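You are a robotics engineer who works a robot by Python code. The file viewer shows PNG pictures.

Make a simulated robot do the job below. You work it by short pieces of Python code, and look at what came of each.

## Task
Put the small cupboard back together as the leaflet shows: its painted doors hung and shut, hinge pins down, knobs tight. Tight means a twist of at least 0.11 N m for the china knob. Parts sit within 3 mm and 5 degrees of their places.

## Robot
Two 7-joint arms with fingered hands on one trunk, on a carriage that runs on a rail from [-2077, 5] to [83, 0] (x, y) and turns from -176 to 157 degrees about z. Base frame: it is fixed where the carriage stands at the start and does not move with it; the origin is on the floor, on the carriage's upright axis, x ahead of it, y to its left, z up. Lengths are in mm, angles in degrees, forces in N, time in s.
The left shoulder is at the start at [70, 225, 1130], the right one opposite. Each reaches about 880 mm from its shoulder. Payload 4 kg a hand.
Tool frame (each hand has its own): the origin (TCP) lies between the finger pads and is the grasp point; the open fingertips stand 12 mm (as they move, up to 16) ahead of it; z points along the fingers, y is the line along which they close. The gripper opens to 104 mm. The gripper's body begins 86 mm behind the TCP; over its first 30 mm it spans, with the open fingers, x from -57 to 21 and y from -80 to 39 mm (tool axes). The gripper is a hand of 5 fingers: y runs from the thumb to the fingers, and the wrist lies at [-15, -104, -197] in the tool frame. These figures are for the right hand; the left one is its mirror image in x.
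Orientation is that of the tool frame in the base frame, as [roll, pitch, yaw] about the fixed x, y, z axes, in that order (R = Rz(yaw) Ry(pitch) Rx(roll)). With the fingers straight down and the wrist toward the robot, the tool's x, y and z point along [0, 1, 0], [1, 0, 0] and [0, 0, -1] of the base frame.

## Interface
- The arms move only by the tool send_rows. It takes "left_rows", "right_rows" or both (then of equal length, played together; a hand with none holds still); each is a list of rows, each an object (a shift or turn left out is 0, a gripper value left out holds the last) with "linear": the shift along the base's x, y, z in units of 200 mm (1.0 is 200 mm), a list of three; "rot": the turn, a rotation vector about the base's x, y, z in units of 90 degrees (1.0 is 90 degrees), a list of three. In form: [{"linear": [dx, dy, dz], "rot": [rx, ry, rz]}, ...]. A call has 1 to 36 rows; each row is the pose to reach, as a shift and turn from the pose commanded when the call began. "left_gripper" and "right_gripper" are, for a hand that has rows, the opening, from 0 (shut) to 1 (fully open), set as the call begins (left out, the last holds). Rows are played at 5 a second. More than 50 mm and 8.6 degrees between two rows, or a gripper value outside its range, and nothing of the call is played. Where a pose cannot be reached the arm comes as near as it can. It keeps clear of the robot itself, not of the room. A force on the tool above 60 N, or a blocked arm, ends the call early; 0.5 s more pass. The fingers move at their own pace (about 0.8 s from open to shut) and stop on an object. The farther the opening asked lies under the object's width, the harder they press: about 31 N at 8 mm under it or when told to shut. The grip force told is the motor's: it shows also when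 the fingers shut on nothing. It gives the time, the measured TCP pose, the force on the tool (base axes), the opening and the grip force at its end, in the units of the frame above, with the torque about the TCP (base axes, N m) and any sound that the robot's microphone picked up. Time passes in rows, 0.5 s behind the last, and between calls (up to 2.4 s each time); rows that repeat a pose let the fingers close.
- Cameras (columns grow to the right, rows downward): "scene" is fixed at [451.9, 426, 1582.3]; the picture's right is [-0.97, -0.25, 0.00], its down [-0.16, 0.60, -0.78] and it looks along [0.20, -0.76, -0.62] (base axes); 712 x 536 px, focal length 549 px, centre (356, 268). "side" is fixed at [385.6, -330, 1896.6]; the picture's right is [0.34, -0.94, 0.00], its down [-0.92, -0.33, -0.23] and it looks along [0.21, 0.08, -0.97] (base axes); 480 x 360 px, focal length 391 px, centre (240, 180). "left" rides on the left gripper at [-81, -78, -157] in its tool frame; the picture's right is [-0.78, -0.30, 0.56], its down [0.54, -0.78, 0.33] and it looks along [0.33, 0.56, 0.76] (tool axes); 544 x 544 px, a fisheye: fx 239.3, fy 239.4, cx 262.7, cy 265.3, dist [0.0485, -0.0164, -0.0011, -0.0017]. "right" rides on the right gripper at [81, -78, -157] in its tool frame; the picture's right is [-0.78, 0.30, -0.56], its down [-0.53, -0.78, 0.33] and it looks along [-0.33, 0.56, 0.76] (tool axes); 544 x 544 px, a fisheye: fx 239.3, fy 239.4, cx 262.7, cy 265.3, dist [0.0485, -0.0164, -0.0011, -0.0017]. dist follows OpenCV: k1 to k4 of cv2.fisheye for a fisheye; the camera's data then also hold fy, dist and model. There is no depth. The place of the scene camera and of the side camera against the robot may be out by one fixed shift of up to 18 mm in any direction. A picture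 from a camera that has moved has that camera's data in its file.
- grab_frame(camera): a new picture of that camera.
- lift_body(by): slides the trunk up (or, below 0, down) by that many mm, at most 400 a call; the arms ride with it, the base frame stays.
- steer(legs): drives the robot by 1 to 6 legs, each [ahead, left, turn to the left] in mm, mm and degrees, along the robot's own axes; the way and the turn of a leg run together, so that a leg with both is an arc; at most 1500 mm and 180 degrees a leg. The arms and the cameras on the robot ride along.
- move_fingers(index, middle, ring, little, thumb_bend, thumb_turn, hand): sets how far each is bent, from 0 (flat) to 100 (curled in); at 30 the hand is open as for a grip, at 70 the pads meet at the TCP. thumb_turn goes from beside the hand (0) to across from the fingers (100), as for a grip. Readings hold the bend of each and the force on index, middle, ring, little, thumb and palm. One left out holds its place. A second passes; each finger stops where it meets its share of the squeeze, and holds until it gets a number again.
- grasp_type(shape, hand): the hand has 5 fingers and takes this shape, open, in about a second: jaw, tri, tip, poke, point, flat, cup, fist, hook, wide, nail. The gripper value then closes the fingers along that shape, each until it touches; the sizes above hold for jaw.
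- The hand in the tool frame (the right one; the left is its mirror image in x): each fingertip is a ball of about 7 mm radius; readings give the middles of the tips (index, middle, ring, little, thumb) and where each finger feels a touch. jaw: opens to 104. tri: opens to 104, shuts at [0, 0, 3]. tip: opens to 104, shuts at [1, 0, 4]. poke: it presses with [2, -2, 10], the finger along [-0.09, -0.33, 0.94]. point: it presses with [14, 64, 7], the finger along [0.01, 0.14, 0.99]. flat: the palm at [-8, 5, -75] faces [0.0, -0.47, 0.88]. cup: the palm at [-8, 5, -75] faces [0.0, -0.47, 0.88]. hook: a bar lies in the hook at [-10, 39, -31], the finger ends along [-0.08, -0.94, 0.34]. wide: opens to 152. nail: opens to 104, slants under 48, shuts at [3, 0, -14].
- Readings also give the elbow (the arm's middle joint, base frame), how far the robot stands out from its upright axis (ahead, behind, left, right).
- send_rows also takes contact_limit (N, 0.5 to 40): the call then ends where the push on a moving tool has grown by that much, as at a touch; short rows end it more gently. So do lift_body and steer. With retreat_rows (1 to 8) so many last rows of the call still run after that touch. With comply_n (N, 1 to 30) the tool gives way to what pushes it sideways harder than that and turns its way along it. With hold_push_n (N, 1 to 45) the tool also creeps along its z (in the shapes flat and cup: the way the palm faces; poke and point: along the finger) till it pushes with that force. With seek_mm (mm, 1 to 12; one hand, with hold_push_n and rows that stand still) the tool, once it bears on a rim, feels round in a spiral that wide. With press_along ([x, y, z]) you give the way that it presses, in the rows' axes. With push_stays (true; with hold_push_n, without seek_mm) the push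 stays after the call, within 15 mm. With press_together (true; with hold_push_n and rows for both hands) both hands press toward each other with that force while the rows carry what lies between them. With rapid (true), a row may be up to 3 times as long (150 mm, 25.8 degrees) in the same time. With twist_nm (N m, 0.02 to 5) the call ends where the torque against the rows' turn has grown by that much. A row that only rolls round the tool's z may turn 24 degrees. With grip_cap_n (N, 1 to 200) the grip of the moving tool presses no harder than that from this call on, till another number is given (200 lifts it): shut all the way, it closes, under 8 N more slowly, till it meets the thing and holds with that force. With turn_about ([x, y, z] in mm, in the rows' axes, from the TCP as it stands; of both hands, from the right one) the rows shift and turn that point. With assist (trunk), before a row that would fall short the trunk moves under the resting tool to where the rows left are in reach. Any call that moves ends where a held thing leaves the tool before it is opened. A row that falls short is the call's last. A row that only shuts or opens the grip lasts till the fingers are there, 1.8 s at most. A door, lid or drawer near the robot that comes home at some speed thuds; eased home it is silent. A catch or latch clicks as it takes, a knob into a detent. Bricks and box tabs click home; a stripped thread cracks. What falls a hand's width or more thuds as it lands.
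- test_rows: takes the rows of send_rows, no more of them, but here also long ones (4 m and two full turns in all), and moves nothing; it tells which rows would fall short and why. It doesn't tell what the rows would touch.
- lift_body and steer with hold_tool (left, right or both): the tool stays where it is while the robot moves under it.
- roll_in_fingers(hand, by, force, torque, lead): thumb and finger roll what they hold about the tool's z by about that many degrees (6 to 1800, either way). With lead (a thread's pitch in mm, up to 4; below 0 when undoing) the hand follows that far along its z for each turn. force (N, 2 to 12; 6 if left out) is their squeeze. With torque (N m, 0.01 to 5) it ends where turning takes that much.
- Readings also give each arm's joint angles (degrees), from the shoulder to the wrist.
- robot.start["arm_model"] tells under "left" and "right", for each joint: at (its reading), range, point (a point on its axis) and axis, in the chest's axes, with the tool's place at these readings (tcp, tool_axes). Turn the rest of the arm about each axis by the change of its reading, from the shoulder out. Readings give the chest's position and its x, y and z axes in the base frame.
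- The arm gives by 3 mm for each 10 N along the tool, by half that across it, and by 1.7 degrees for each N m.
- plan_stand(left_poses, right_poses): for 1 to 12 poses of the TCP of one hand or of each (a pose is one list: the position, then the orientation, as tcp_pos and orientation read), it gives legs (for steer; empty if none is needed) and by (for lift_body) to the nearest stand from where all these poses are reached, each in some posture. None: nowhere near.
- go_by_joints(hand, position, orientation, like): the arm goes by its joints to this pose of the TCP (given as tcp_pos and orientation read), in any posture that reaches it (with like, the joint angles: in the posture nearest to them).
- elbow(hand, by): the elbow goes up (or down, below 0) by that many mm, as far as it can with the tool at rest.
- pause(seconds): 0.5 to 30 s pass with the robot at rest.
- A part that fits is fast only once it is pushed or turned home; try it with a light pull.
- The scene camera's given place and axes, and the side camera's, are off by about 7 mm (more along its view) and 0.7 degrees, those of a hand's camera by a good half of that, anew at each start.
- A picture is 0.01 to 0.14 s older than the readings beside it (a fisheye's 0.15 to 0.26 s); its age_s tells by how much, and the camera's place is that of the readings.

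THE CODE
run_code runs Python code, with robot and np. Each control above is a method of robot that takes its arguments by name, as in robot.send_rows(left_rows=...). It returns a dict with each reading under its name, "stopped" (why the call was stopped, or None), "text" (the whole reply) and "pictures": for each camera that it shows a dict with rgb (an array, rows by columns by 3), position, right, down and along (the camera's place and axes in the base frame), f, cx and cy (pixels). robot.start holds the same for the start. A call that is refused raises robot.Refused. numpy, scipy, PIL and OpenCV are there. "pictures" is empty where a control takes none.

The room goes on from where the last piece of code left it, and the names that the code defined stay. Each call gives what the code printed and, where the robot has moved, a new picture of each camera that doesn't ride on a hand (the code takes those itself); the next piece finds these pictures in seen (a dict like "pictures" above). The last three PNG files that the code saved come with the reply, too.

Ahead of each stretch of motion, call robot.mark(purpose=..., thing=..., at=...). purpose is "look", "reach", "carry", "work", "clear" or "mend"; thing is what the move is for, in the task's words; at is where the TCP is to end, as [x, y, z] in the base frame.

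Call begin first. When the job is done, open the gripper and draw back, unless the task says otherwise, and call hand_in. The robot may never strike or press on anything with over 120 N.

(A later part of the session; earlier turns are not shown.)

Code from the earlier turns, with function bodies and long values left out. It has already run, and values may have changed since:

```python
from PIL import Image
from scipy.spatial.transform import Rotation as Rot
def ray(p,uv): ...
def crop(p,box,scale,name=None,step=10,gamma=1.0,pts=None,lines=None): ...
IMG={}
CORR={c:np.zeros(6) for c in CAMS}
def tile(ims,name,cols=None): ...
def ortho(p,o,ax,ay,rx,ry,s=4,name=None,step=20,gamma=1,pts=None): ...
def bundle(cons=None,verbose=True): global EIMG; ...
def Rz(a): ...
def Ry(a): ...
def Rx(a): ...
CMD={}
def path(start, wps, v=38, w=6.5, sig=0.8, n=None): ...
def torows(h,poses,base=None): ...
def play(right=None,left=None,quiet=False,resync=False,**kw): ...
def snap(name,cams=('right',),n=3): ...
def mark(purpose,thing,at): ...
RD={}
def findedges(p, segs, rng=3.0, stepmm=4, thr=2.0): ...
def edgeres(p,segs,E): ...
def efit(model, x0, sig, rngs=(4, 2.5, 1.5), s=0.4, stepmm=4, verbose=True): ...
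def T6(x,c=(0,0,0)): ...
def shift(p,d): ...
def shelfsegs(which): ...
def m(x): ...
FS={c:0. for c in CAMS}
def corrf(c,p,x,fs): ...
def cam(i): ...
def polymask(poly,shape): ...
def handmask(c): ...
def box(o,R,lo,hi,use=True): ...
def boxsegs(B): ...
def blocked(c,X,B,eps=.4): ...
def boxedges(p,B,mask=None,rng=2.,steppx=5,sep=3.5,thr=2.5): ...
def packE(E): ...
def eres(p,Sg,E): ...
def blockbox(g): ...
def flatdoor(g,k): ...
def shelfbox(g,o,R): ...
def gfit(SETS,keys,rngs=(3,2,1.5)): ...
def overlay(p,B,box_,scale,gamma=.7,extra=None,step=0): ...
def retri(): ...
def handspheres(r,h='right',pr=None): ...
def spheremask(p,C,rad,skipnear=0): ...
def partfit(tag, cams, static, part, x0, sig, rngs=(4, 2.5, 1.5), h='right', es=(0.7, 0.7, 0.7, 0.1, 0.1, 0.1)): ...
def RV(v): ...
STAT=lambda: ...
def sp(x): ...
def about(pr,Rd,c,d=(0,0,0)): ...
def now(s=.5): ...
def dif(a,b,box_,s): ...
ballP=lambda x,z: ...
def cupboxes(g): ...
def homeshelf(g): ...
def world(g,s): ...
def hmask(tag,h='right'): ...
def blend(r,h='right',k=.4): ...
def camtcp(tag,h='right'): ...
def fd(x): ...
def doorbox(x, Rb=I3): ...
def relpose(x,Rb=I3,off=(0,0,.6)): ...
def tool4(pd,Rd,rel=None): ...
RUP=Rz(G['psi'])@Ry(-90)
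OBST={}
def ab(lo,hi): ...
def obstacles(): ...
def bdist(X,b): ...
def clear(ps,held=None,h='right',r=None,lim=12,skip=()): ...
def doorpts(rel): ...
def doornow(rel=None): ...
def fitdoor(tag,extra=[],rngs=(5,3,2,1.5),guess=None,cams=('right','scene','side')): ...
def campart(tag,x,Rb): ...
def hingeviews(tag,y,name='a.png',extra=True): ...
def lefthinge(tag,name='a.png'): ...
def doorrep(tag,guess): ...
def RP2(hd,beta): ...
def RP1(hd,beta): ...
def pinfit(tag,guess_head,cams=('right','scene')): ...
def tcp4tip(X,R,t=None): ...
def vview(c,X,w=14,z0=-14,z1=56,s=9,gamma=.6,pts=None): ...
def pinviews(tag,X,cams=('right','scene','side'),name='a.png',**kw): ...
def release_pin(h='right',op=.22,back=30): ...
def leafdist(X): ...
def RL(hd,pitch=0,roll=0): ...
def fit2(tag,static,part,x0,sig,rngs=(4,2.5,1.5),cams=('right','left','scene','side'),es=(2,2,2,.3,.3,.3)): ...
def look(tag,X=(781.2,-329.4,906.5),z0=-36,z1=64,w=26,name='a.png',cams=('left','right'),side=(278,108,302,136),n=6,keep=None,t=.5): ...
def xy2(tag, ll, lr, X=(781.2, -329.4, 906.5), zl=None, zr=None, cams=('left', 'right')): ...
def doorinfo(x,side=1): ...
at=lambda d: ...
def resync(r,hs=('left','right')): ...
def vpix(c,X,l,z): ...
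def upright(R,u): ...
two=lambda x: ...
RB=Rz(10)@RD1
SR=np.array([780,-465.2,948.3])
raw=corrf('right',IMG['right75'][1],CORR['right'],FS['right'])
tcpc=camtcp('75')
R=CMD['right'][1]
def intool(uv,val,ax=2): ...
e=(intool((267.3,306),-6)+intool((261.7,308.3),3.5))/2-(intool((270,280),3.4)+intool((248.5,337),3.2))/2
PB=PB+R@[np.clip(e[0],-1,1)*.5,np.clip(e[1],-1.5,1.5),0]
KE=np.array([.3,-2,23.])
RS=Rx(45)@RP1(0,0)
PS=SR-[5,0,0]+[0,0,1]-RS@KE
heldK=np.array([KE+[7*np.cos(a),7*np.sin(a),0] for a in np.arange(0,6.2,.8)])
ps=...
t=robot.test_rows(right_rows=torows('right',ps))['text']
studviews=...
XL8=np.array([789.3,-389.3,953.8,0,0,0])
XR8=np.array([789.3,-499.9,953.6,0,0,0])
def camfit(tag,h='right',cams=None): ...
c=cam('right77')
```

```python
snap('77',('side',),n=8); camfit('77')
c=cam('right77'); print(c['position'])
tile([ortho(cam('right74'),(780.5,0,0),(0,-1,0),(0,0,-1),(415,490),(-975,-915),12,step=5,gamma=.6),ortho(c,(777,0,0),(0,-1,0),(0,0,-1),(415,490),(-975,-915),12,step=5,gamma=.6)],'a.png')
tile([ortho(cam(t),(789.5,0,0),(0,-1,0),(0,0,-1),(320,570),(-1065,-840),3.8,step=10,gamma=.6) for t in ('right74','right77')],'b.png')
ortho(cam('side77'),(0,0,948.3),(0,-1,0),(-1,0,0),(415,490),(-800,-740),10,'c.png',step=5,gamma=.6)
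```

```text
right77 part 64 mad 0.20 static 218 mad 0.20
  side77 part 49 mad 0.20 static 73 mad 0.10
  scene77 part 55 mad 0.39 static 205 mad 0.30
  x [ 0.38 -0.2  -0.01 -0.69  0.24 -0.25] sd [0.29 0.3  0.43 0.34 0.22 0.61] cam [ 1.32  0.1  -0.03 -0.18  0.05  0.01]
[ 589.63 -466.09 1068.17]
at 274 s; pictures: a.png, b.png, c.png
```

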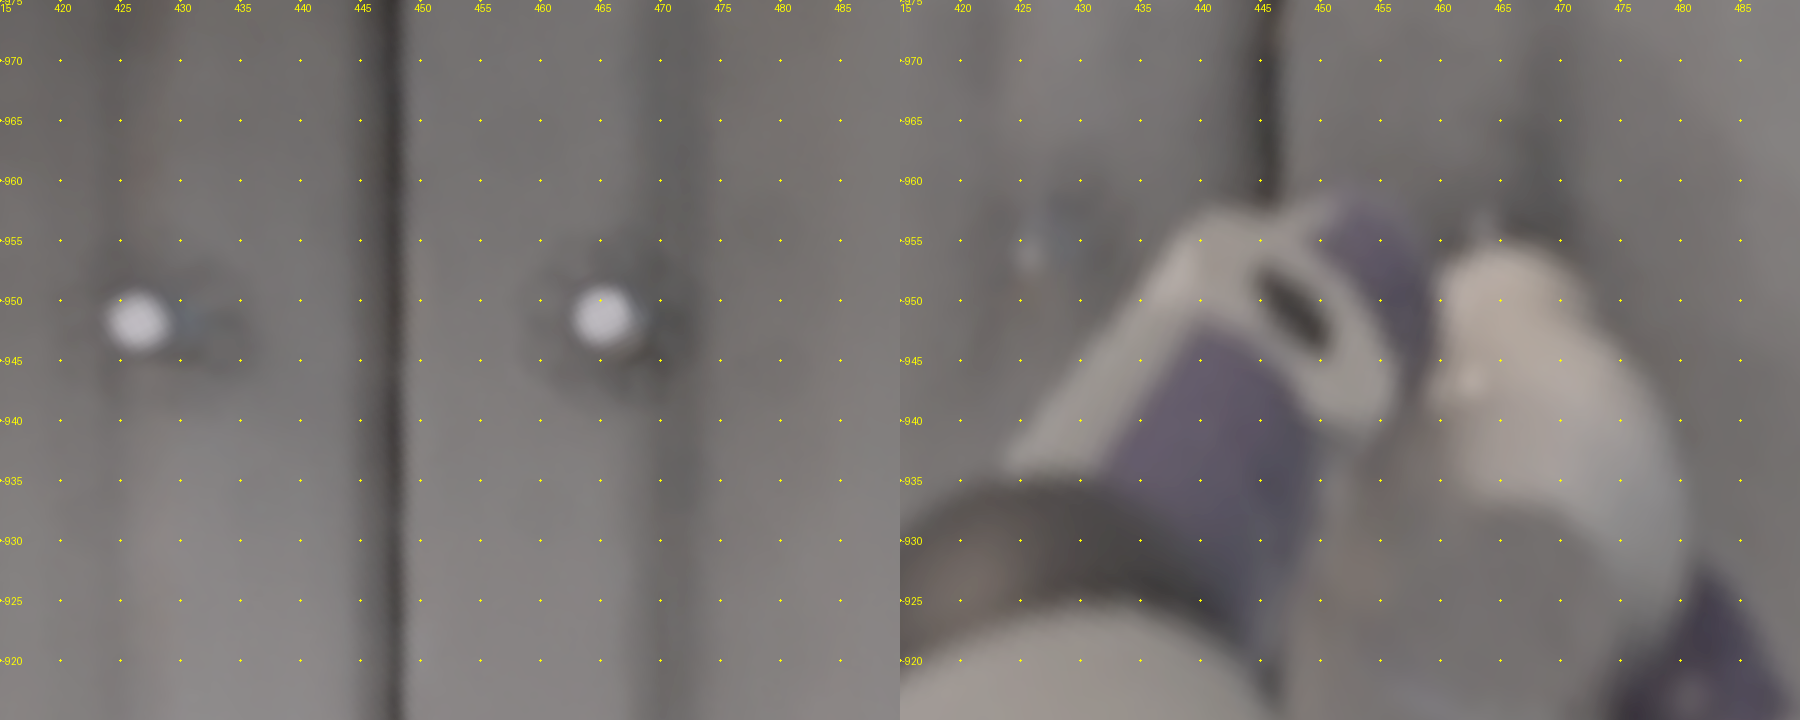

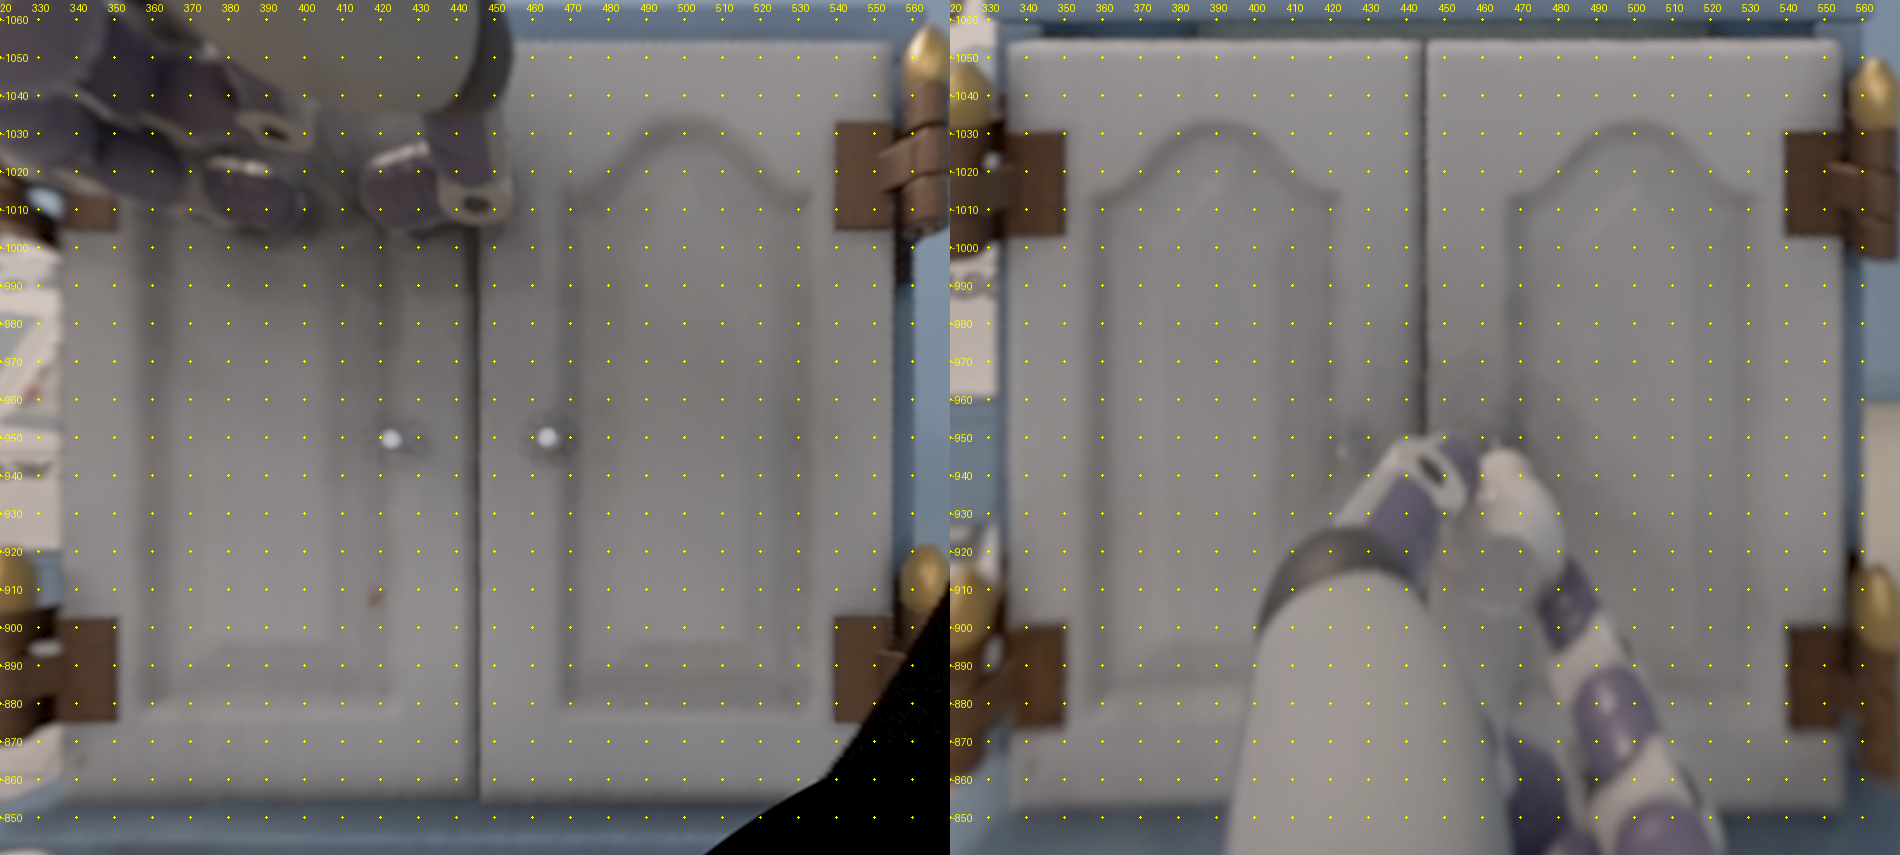

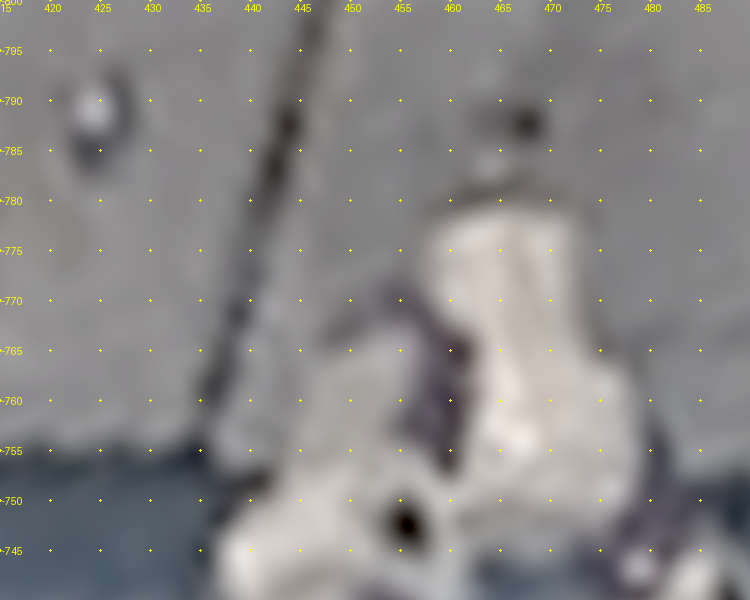

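```python
p,R=CMD['right']
r=play([(p+[d,.3,.5],R) for d in (1.5,3,4.5,6,7.5,9,10.5,12,13.5)],contact_limit=3)
studviews('78',-465.2)
```

```text
t=275.7 right stopped: stopped in row 7 (right hand): the force on the tool changed by as much as was asked; the commanded pose now lies on the row's line, as far along as the tool got tcp [ 758.6 -467.6  948. ] cmd [ 758.6 -467.6  948. ] rot err [0. 0. 0.] F [-1.1, -0.5, -0.6] M [-0.03, 0.02, 0.04] w 19.9 gf 7.1
   q [19.6, 89.3, -34.0, 109.6, -163.4, 58.2, 38.9] elbow [288.4, -531.2, 1088.3] ff [7.0, 0.1, 0.1, 0.0, 6.5, 0.0] tips [[-0.3, 15.8, 4.0], [-8.8, -2.8, -58.8], [-25.3, -4.2, -64.9], [-37.0, -4.8, -70.7], [-0.4, -19.2, 3.1]]
    right_touch: [[0.2, 11.8, 4.6], -, -, -, [0.8, -12.1, 3.7]] | right joints allow a turn about the tool's z of: [50.0, 0.0] | stopped in row 7 (right hand): the force on the tool changed by as much as was asked; the commanded pose now lies on the row's line, as far along as the tool got
F [-1.97, -0.32, -1.05] M [0.02, 0.0, -0.03] tcp [760.5, -466.5, 948.3] w 20.9 ff [6.4, 0.0, 0.1, 0.0, 5.8, 0.0] tips [0.4, 16.9, 3.7] [-0.4, -19.2, 3.1] [[-0.5, 11.7, 4.0], None, None, None, [0.7, -13.1, 3.1]]
at 276 s; pictures: scene, side, a.png
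```

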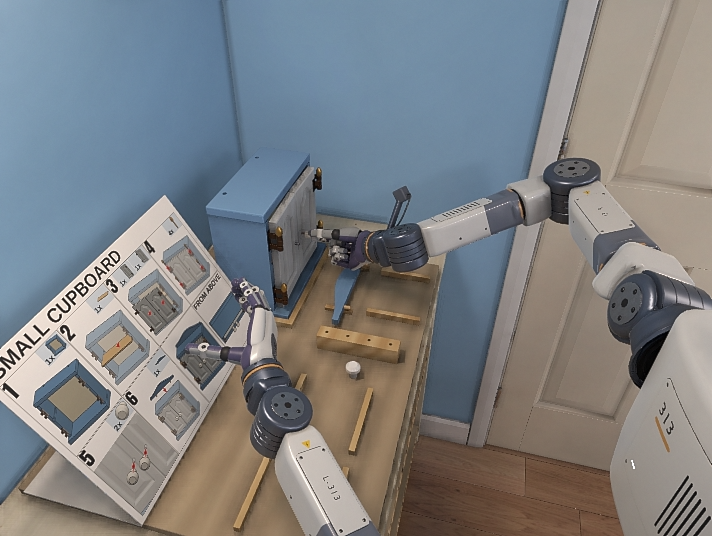

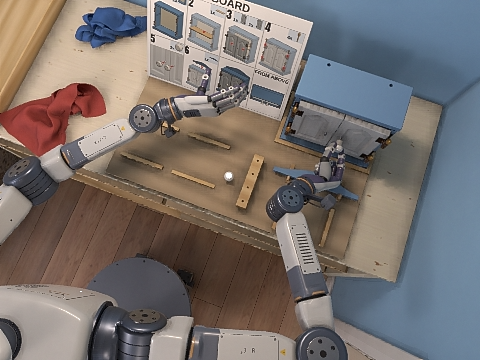

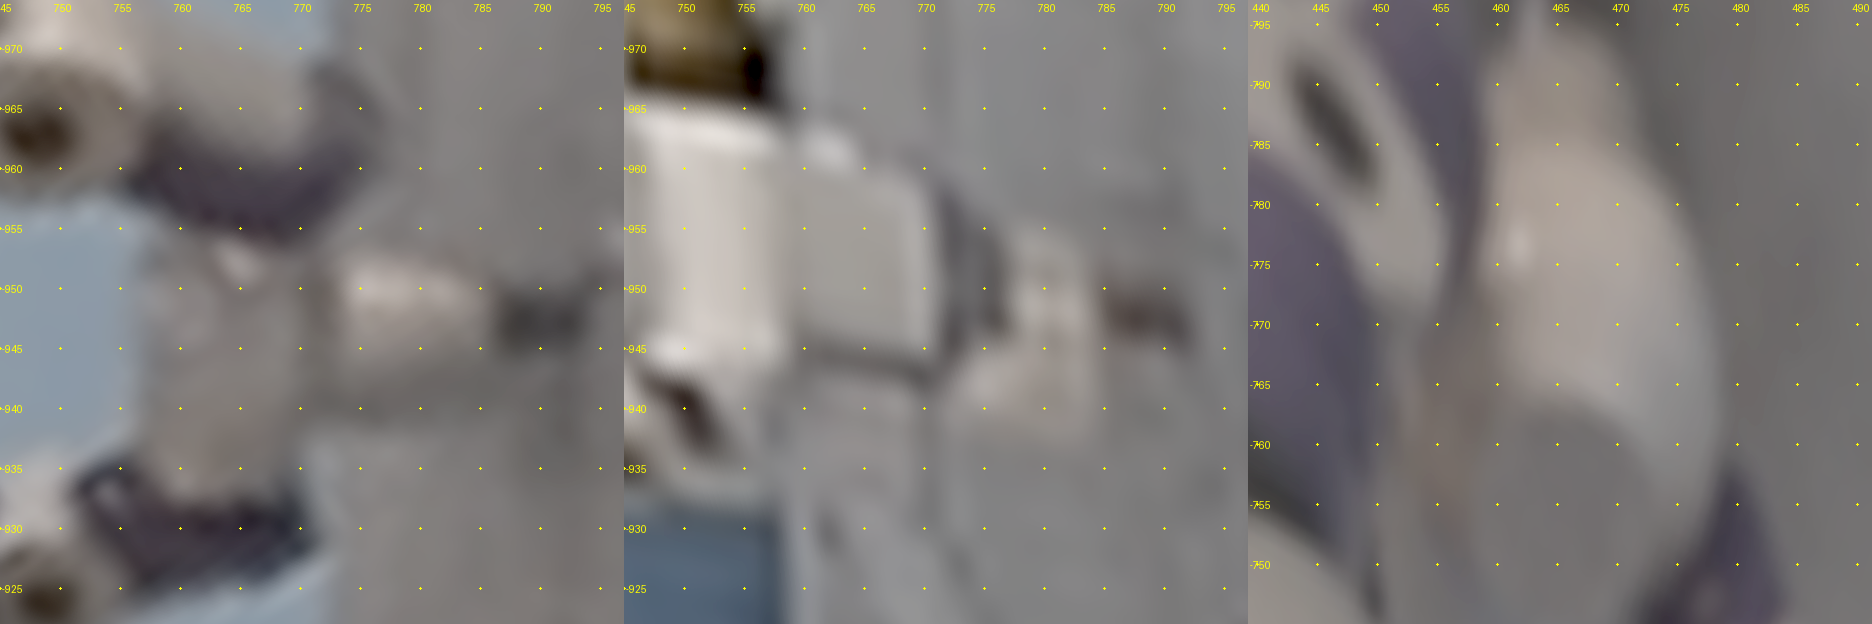

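```python
def stretch(im,lo=2,hi=98):
    a=np.array(im).astype(float); g=a.mean(2); l,h=np.percentile(g,[lo,hi]); return Image.fromarray(np.clip((a-l)/(h-l)*255,0,255).astype(np.uint8))
snap('78',('left','right','side','scene'),n=24)
def zoomL(tag,y): return stretch(ortho(cam('left'+tag),(0,y,0),(1,0,0),(0,0,-1),(768,800),(-962,-932),20,step=5))
tile([zoomL('77',-465.2),zoomL('78',-465.2),stretch(ortho(cam('scene78'),(0,-465.2,0),(1,0,0),(0,0,-1),(768,800),(-962,-932),20,step=5))],'a.png')
camfit('78')
tile([stretch(ortho(cam('right78'),(784.5,0,0),(0,-1,0),(0,0,-1),(438,482),(-968,-928),18,step=5)),stretch(ortho(cam('side78'),(0,0,948.3),(0,-1,0),(-1,0,0),(438,482),(-800,-760),18,step=5))],'b.png')
```

```text
right78 part 70 mad 0.15 static 210 mad 0.20
  side78 part 49 mad 0.21 static 73 mad 0.10
  scene78 part 55 mad 0.39 static 210 mad 0.30
  x [ 0.2   0.16  0.03  0.4   0.14 -0.01] sd [0.25 0.3  0.41 0.34 0.22 0.5 ] cam [ 1.07 -0.21  0.22 -0.14 -0.16 -0.  ]
at 276 s; pictures: a.png, b.png
```

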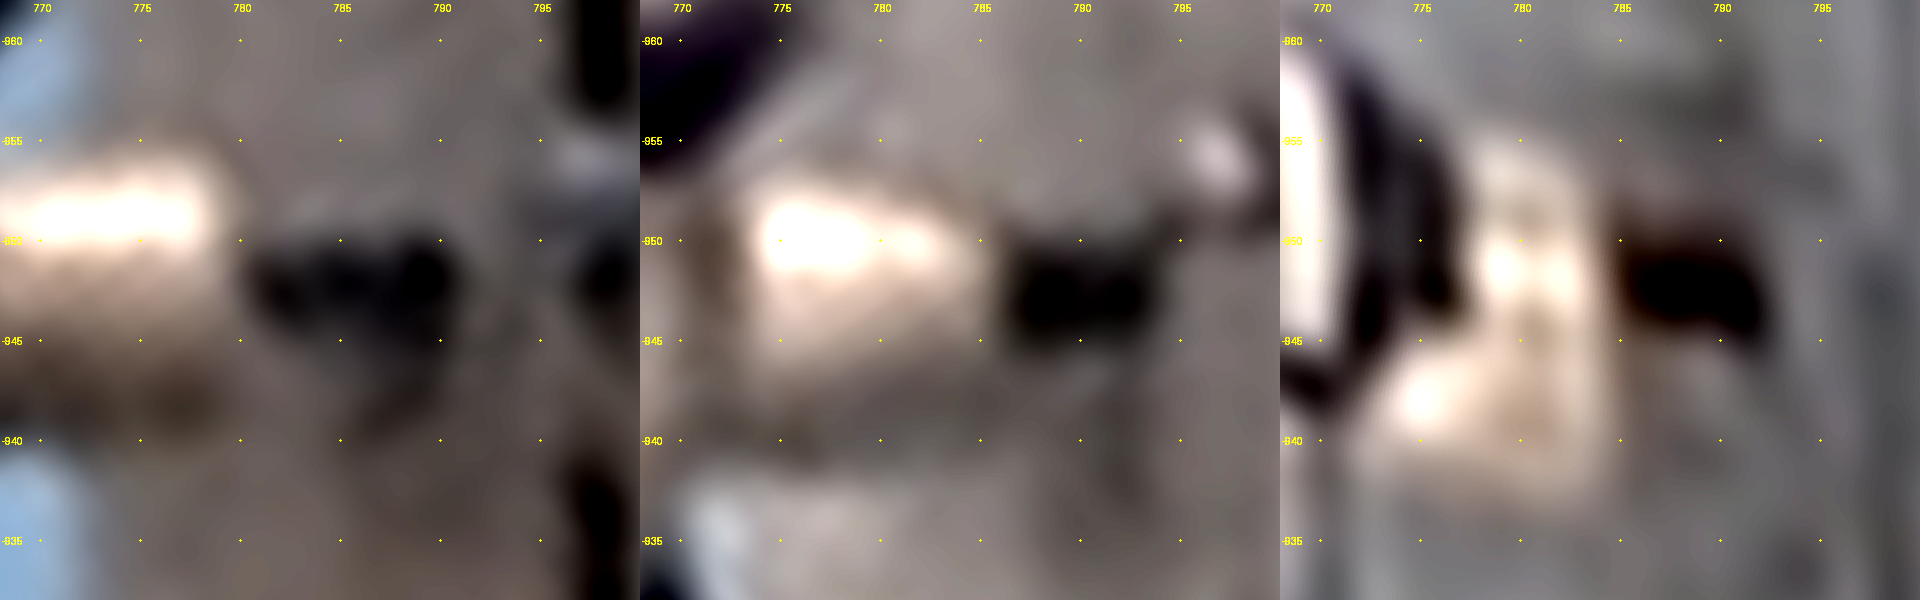

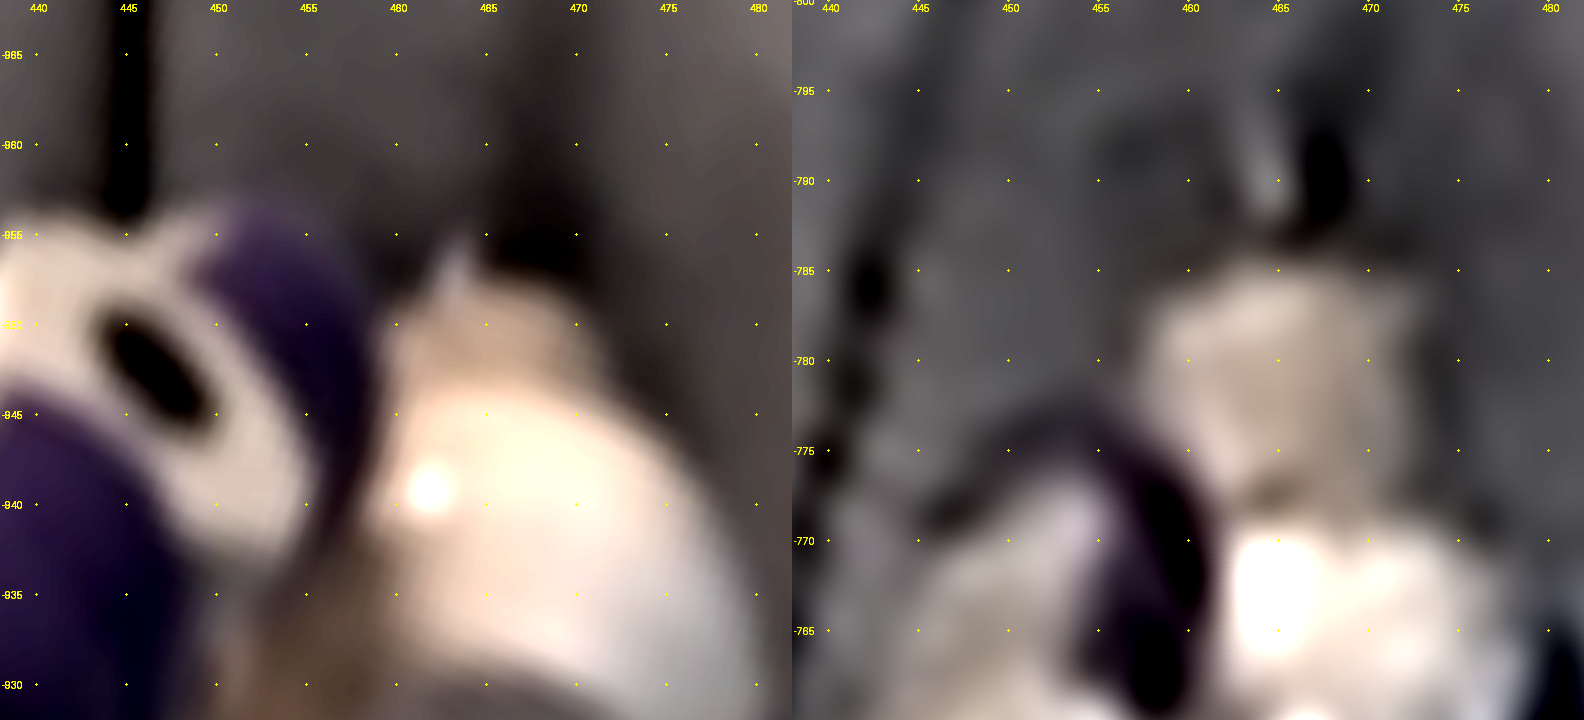

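```python
p,R=CMD['right']
r=play([(p+[-1.5,0,.5],R),(p+[-1.8,0,2.2],R),(p+[-1.5,0,2.2],R)]+[(p+[d,0,2.2],R) for d in (0,1.2,2.4,3.6,4.8,6)],contact_limit=3.5)
studviews('79',-465.2)
tile([zoomL('78',-465.2),zoomL('79',-465.2),stretch(ortho(cam('scene79'),(0,-465.2,0),(1,0,0),(0,0,-1),(768,800),(-962,-932),20,step=5))],'b.png')
```

```text
t=278.5 right stopped: None tcp [ 764.5 -467.8  949.9] cmd [ 764.6 -467.6  950.2] rot err [-0.5 -0.6  0.1] F [0.4, 1.2, -1.7] M [-0.02, 0.07, -0.03] w 20.5 gf 6.9
   q [29.2, 88.2, -43.3, 108.5, -164.3, 58.2, 38.6] elbow [292.2, -530.8, 1087.3] ff [5.5, 0.0, 0.1, 0.0, 5.0, 0.1] tips [[0.4, 16.9, 3.7], [-9.0, -3.2, -58.2], [-25.3, -4.2, -64.9], [-37.0, -4.8, -70.7], [-0.4, -19.2, 3.1]]
    right_touch: [[0.0, 11.6, 4.4], -, -, -, [1.0, -14.3, 1.9]] | right joints allow a turn about the tool's z of: [310.0, 0.0]
F [-0.56, 1.06, -1.51] M [0.01, 0.05, -0.02] tcp [764.4, -467.9, 950.1] w 19.2 ff [8.8, 0.0, 0.0, 0.0, 9.1, 0.0] tips [0.3, 16.0, 4.7] [-0.4, -19.2, 3.1] [[-0.5, 11.9, 4.0], None, None, None, [-0.2, -14.7, 2.7]]
at 279 s; pictures: scene, side, a.png, b.png
```

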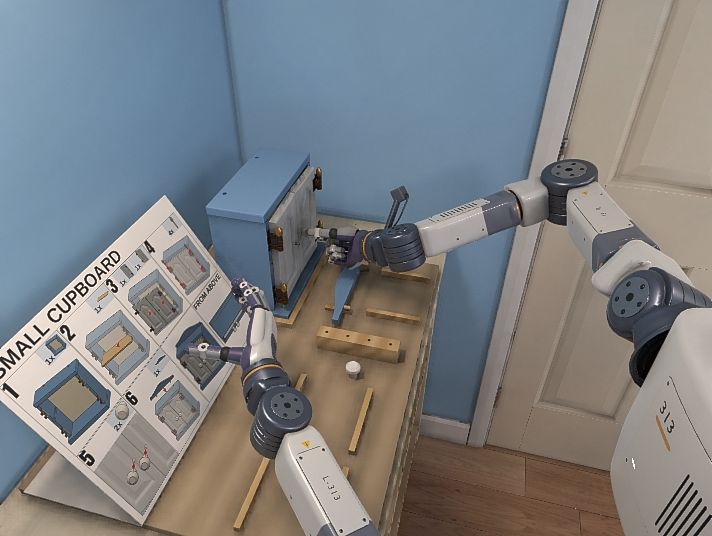

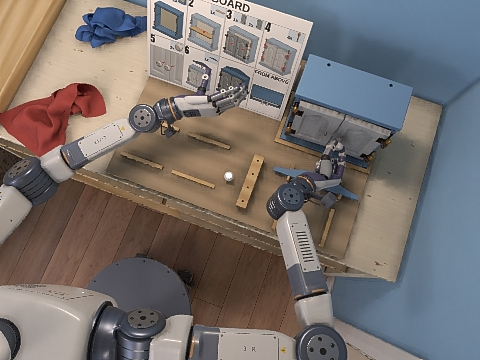

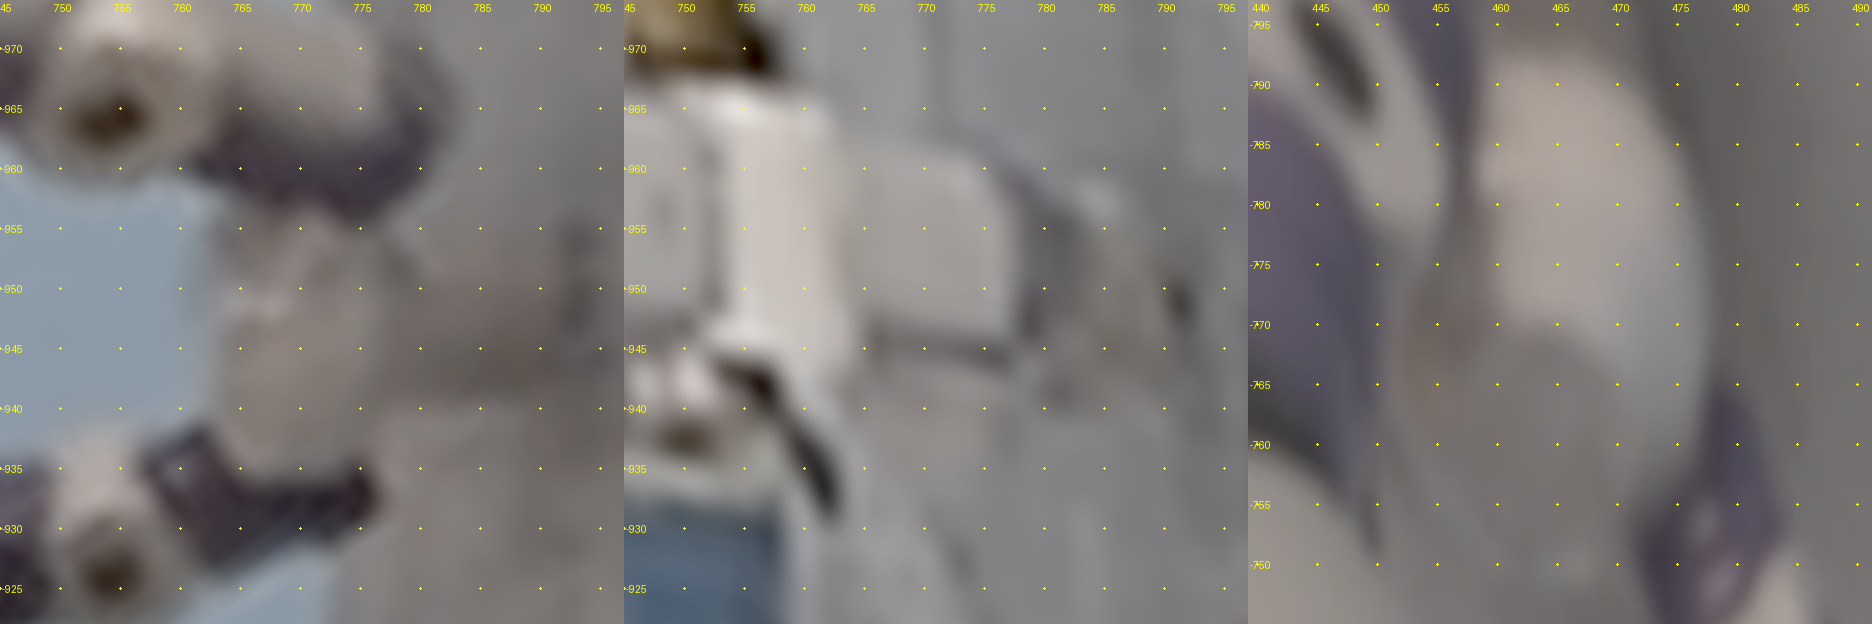

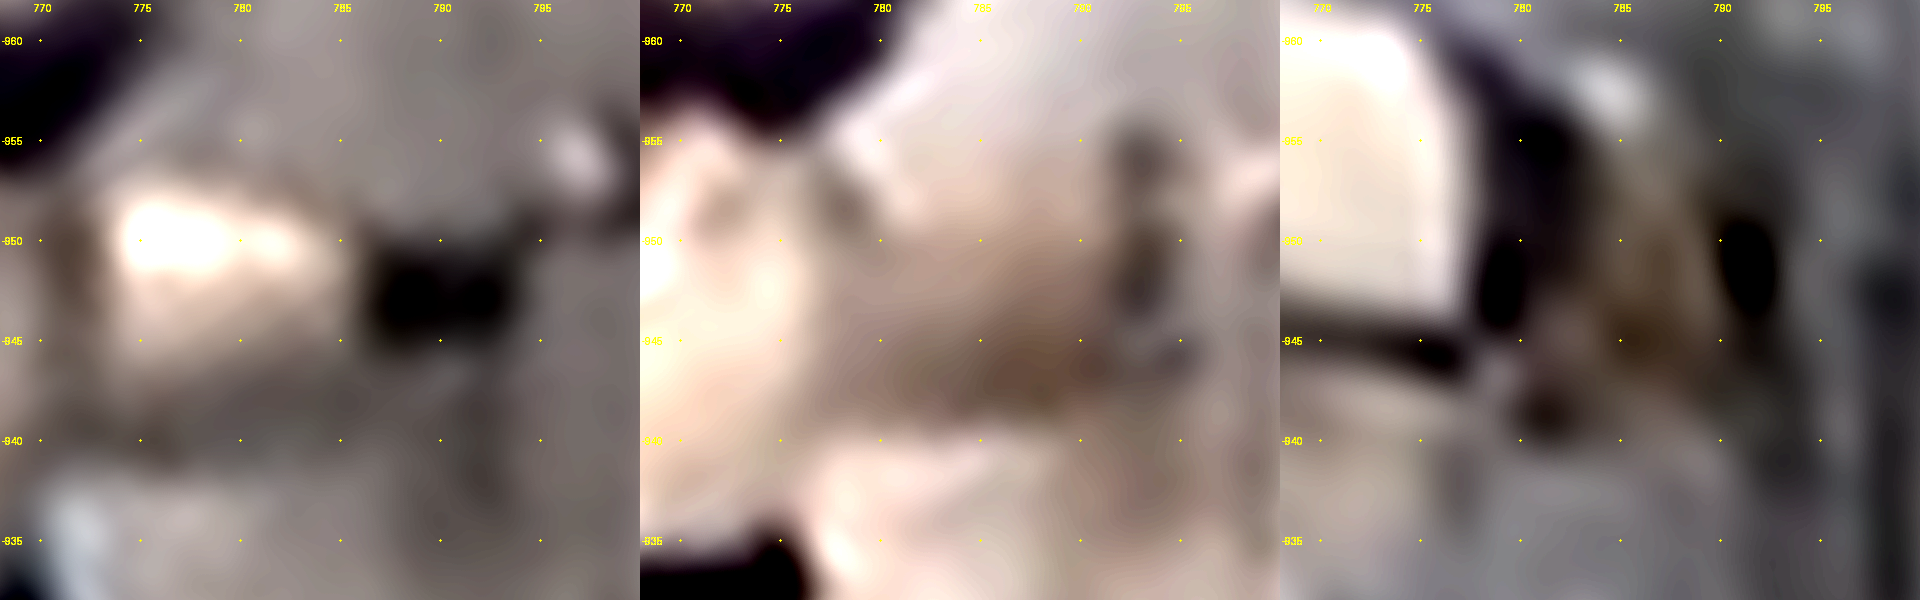

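```python
p,R=CMD['right']; mark('work','china knob',p+[3,0,0])
r=play([(p+[d,.4,-.5],R) for d in (.8,1.6,2.4,3.2,4,4.8)],contact_limit=3)
studviews('80',-465.2,x0=752)
```

```text
t=280.3 right stopped: stopped in row 3 (right hand): the force on the tool changed by as much as was asked; the commanded pose now lies on the row's line, as far along as the tool got tcp [ 764.8 -466.6  946.3] cmd [ 764.8 -466.6  946.3] rot err [0. 0. 0.] F [2.1, 0.6, 8.2] M [0.04, -0.07, -0.02] w 20.7 gf 12.4
   q [32.1, 88.2, -47.0, 108.1, -164.4, 57.6, 38.1] elbow [293.8, -532.0, 1090.7] ff [8.4, 0.1, 0.0, 0.0, 14.4, 0.0] tips [[0.2, 13.8, 3.0], [-9.1, -2.2, -58.5], [-25.3, -4.2, -64.9], [-37.0, -4.8, -70.7], [2.4, -21.6, 2.6]]
    right_touch: [[0.8, 9.2, 4.3], -, -, -, [1.9, -15.7, 2.7]] | right joints allow a turn about the tool's z of: [60.0, 0.0] | stopped in row 3 (right hand): the force on the tool changed by as much as was asked; the commanded pose now lies on the row's line, as far along as the tool got
F [1.2, 0.32, 5.33] M [0.05, 0.02, -0.01] tcp [764.8, -468.6, 949.8] w 20.8 ff [10.9, 0.1, 0.0, 0.1, 11.1, 0.1] tips [0.8, 14.4, 4.1] [-0.1, -19.4, 2.4] [[0.8, 11.4, 3.4], None, None, None, [1.7, -15.3, 3.4]]
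at 281 s; pictures: scene, side, a.png
```

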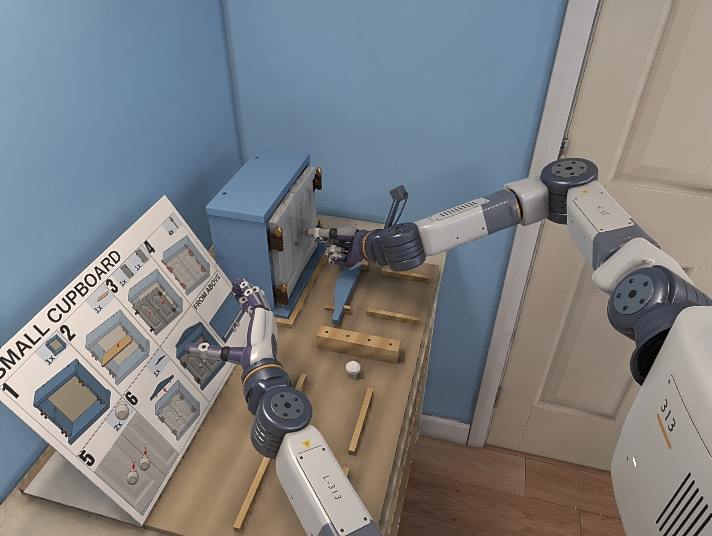

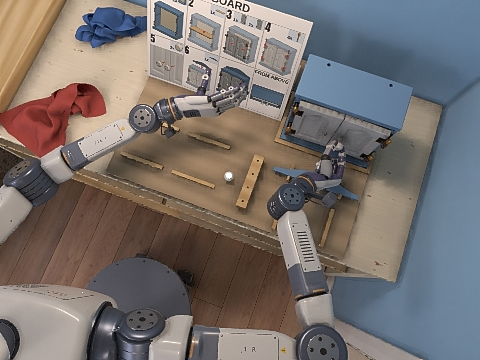

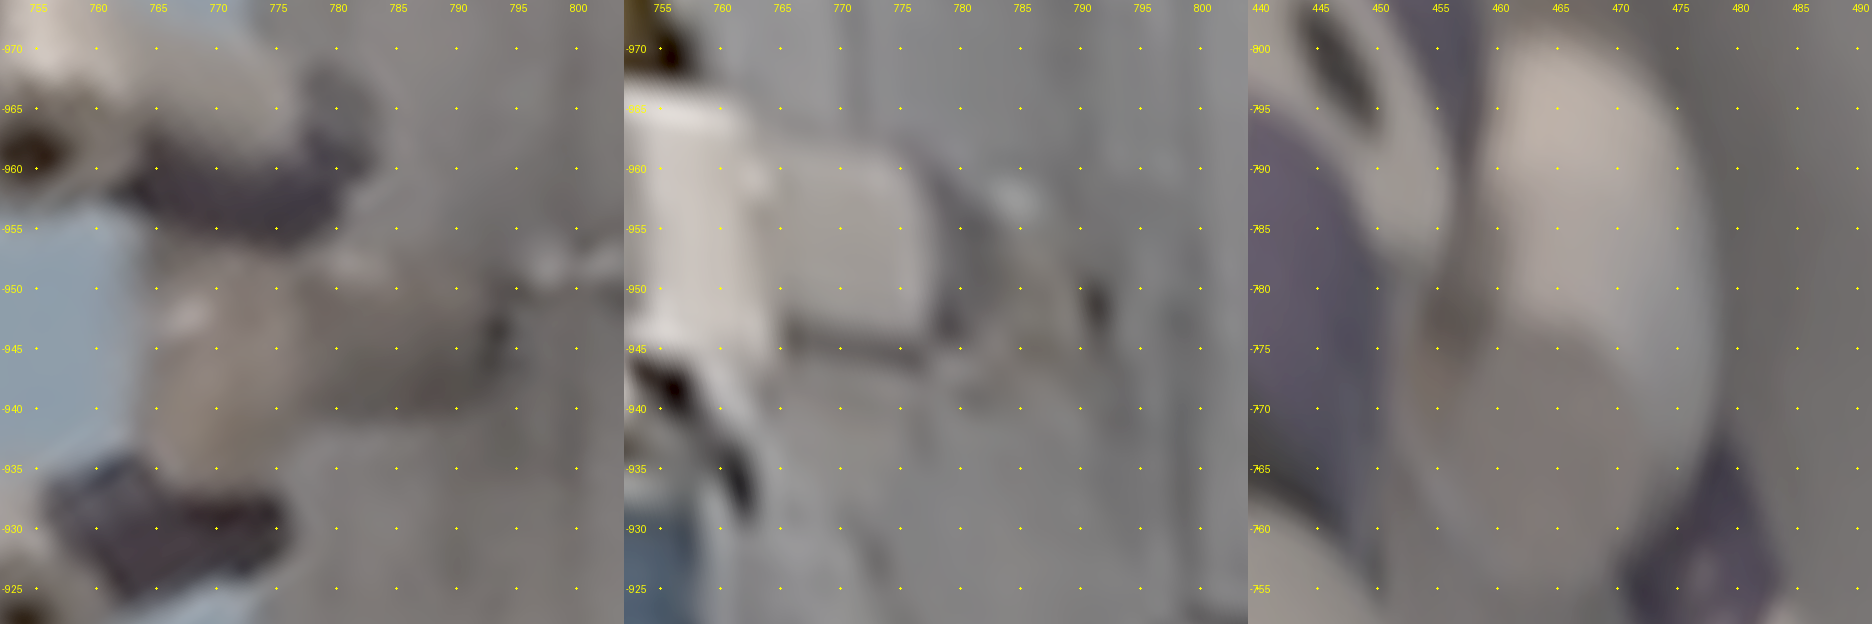

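```python
p0,Rr=CMD['right']
p1=p0+np.array([0,0,1.3])
c=p1+Rr@np.array([0.3,-2,3.3])
ax=Rr[:,2]
ps=[(p0+np.array([0,0,.7]),Rr)]+[about((p1,Rr),Rot.from_rotvec(ax*np.radians(a)).as_matrix(),c) for a in (2,6,12,19,26,33,40,46,51,54,55)]
t=robot.test_rows(right_rows=torows('right',ps)); print(t['text'][:600])
mark('work','china knob on the right door',ps[-1][0])
r=play(right=ps,hold_push_n=3,twist_nm=0.15)
print(r['text'][-700:])
studviews('81',-465.2,x0=750)
```

```text
every row is in reach
right fingertips at the last pose, as now bent (base frame): [[770.0, -462.0, 936.0], [707.0, -457.0, 954.0], [701.0, -440.0, 959.0], [696.0, -428.0, 962.0], [769.0, -468.0, 970.0]]
t=281.2 right stopped: None tcp [ 763.9 -466.5  949.3] cmd [ 763.9 -466.5  949.3] rot err [0. 0. 0.] F [-4.1, 2.7, -2.6] M [0.01, 0.05, -0.02] w 19.9 gf 11.5
   q [32.4, 88.2, -46.6, 108.3, -163.8, 57.7, 38.3] elbow [293.8, -533.5, 1090.1] ff [11.3, 0.0, 0.1, 0.1, 11.2, 0.0] tips [[1.0, 16.1, 3.8], [-7.8, -1.6, -59.2], [-25.3, -4.2, -64.9], [-37.0, -4.8, -70.7], [-0.4, -18.6, 3.2]]
    right_touch: [[-0.1, 11.4, 3.8], -, -, -, [0.0, -14.6, 3.5]] | right hand out of reach, approached as far as the arm can: row 1 (row 1: joint 5 at its end (1 is at the shoulder); short by 1.0 mm and 0.0 degrees) | right joints allow a turn about the tool's z of: [60.0, 0.0]
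, -59.2], [-25.3, -4.2, -64.9], [-37.0, -4.8, -70.7], [-0.4, -18.6, 3.2]]
right_touch: [[-0.1, 11.4, 3.8], -, -, -, [0.0, -14.6, 3.5]]
right_joint angles: [32.4, 88.2, -46.6, 108.3, -163.8, 57.7, 38.3]
right_elbow: [293.8, -533.5, 1090.1]
right hand out of reach, approached as far as the arm can: row 1 (row 1: joint 5 at its end (1 is at the shoulder); short by 1.0 mm and 0.0 degrees)
right joints allow a turn about the tool's z of: [60.0, 0.0]
trunk travel left (down, up): [-598.0, 342.0]
robot x, y, heading: [83.8, 0.9, 12.4]
stands out: [725.0, 2353.0, 627.0, 631.0]
chest position: [83.1, -0.3, 1102.2]
chest axes: [[0.9778, 0.2094, 0.0003], [-0.2094, 0.9778, 0.0], [-0.0003, -0.0001, 1.0]]
F [-3.81, 1.65, -2.32] M [0.01, 0.04, -0.06] tcp [763.9, -466.5, 949.3] w 19.9 ff [11.4, 0.0, 0.0, 0.0, 11.0, 0.1] tips [1.0, 16.1, 3.8] [-0.4, -18.6, 3.2] [[0.1, 11.4, 3.6], None, None, None, [0.1, -14.2, 3.6]]
at 282 s; pictures: scene, side, a.png
```

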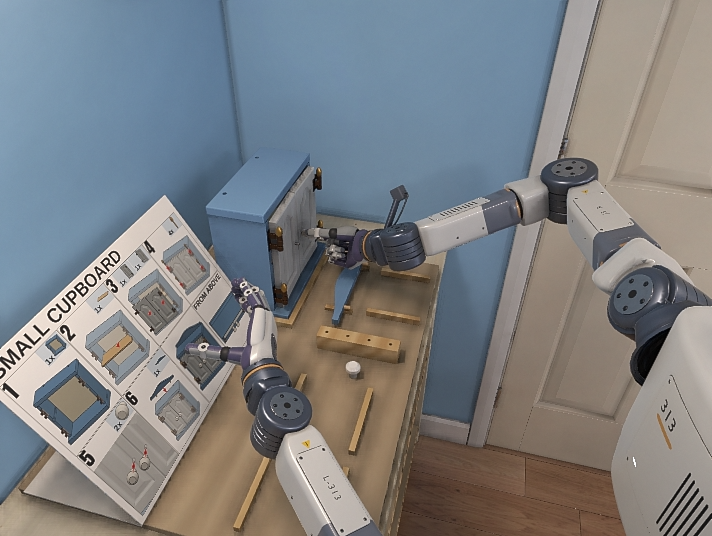

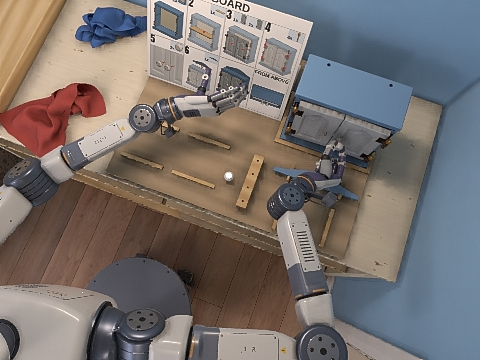

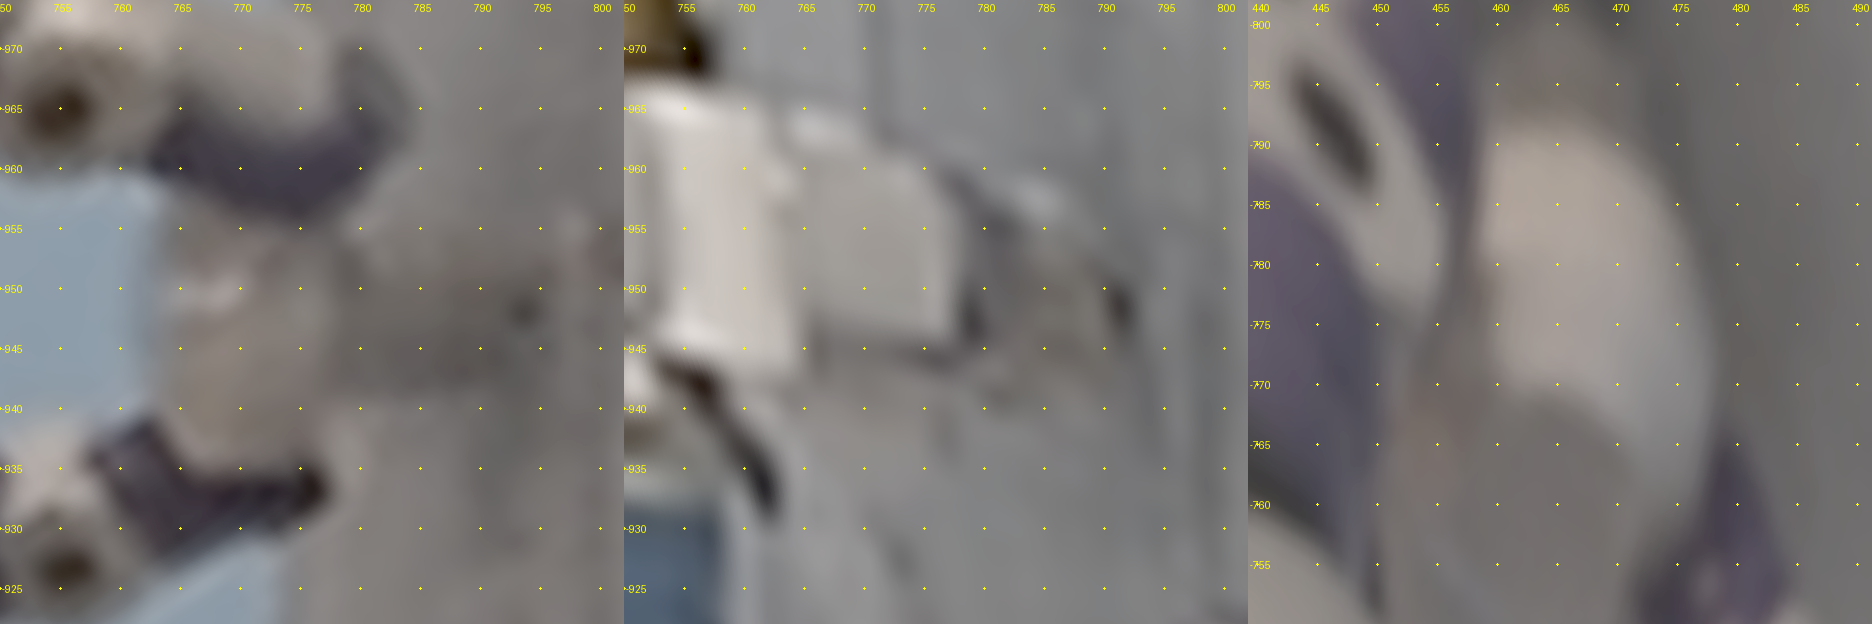

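```python
p1,Rr=CMD['right']
c=p1+Rr@np.array([0.3,-2,3.3])
ax=Rr[:,2]
ps=[about((p1,Rr),Rot.from_rotvec(ax*np.radians(a)).as_matrix(),c,d=(0,0.3,-.4)) for a in (5,11,18,25,32,39,46,51,54,55)]
t=robot.test_rows(right_rows=torows('right',ps)); print(t['text'][:600])
r=play(right=ps,hold_push_n=3,twist_nm=0.15)
print(r['text'][-400:])
studviews('82',-465.2,x0=750)
```

```text
every row is in reach
right fingertips at the last pose, as now bent (base frame): [[770.0, -463.0, 934.0], [707.0, -457.0, 953.0], [701.0, -441.0, 958.0], [696.0, -429.0, 961.0], [769.0, -468.0, 969.0]]
t=282.1 right stopped: None tcp [ 763.9 -466.5  949.3] cmd [ 763.9 -466.5  949.3] rot err [0. 0. 0.] F [-3.8, 1.2, -2.6] M [0.04, 0.04, -0.08] w 19.9 gf 11.7
   q [32.3, 88.2, -46.6, 108.3, -163.8, 57.7, 38.4] elbow [293.8, -533.5, 1090.1] ff [11.3, 0.0, 0.1, 0.0, 11.0, 0.0] tips [[1.0, 16.1, 3.8], [-7.8, -1.6, -59.2], [-25.3, -4.2, -64.9], [-37.0, -4.8, -70.7], [-0.4, -18.6, 3.2]]
    right_touch: [[0.5, 11.7, 4.2], -, -, -, [0.4, -14.5, 2.6]] | right hand out of reach, approached as far as the arm can: row 1 (row 1: joint 5 at its end (1 is at the shoulder); short by 1.0 mm and 5.0 degrees) | right joints allow a turn about the tool's z of: [60.0, 0.0]
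ow 1 (row 1: joint 5 at its end (1 is at the shoulder); short by 1.0 mm and 5.0 degrees)
right joints allow a turn about the tool's z of: [60.0, 0.0]
trunk travel left (down, up): [-598.0, 342.0]
robot x, y, heading: [83.8, 0.9, 12.4]
stands out: [725.0, 2353.0, 628.0, 631.0]
chest position: [82.8, 0.2, 1102.0]
chest axes: [[0.9778, 0.2095, 0.0002], [-0.2095, 0.9778, -0.0001], [-0.0003, 0.0, 1.0]]
F [-3.77, 1.59, -2.36] M [0.04, 0.09, -0.03] tcp [763.9, -466.5, 949.3] w 19.9 ff [11.5, 0.0, 0.0, 0.0, 11.1, 0.0] tips [1.0, 16.1, 3.8] [-0.4, -18.6, 3.2] [[-0.5, 11.8, 4.0], None, None, None, [0.0, -13.8, 3.5]]
at 283 s; pictures: scene, side, a.png
```

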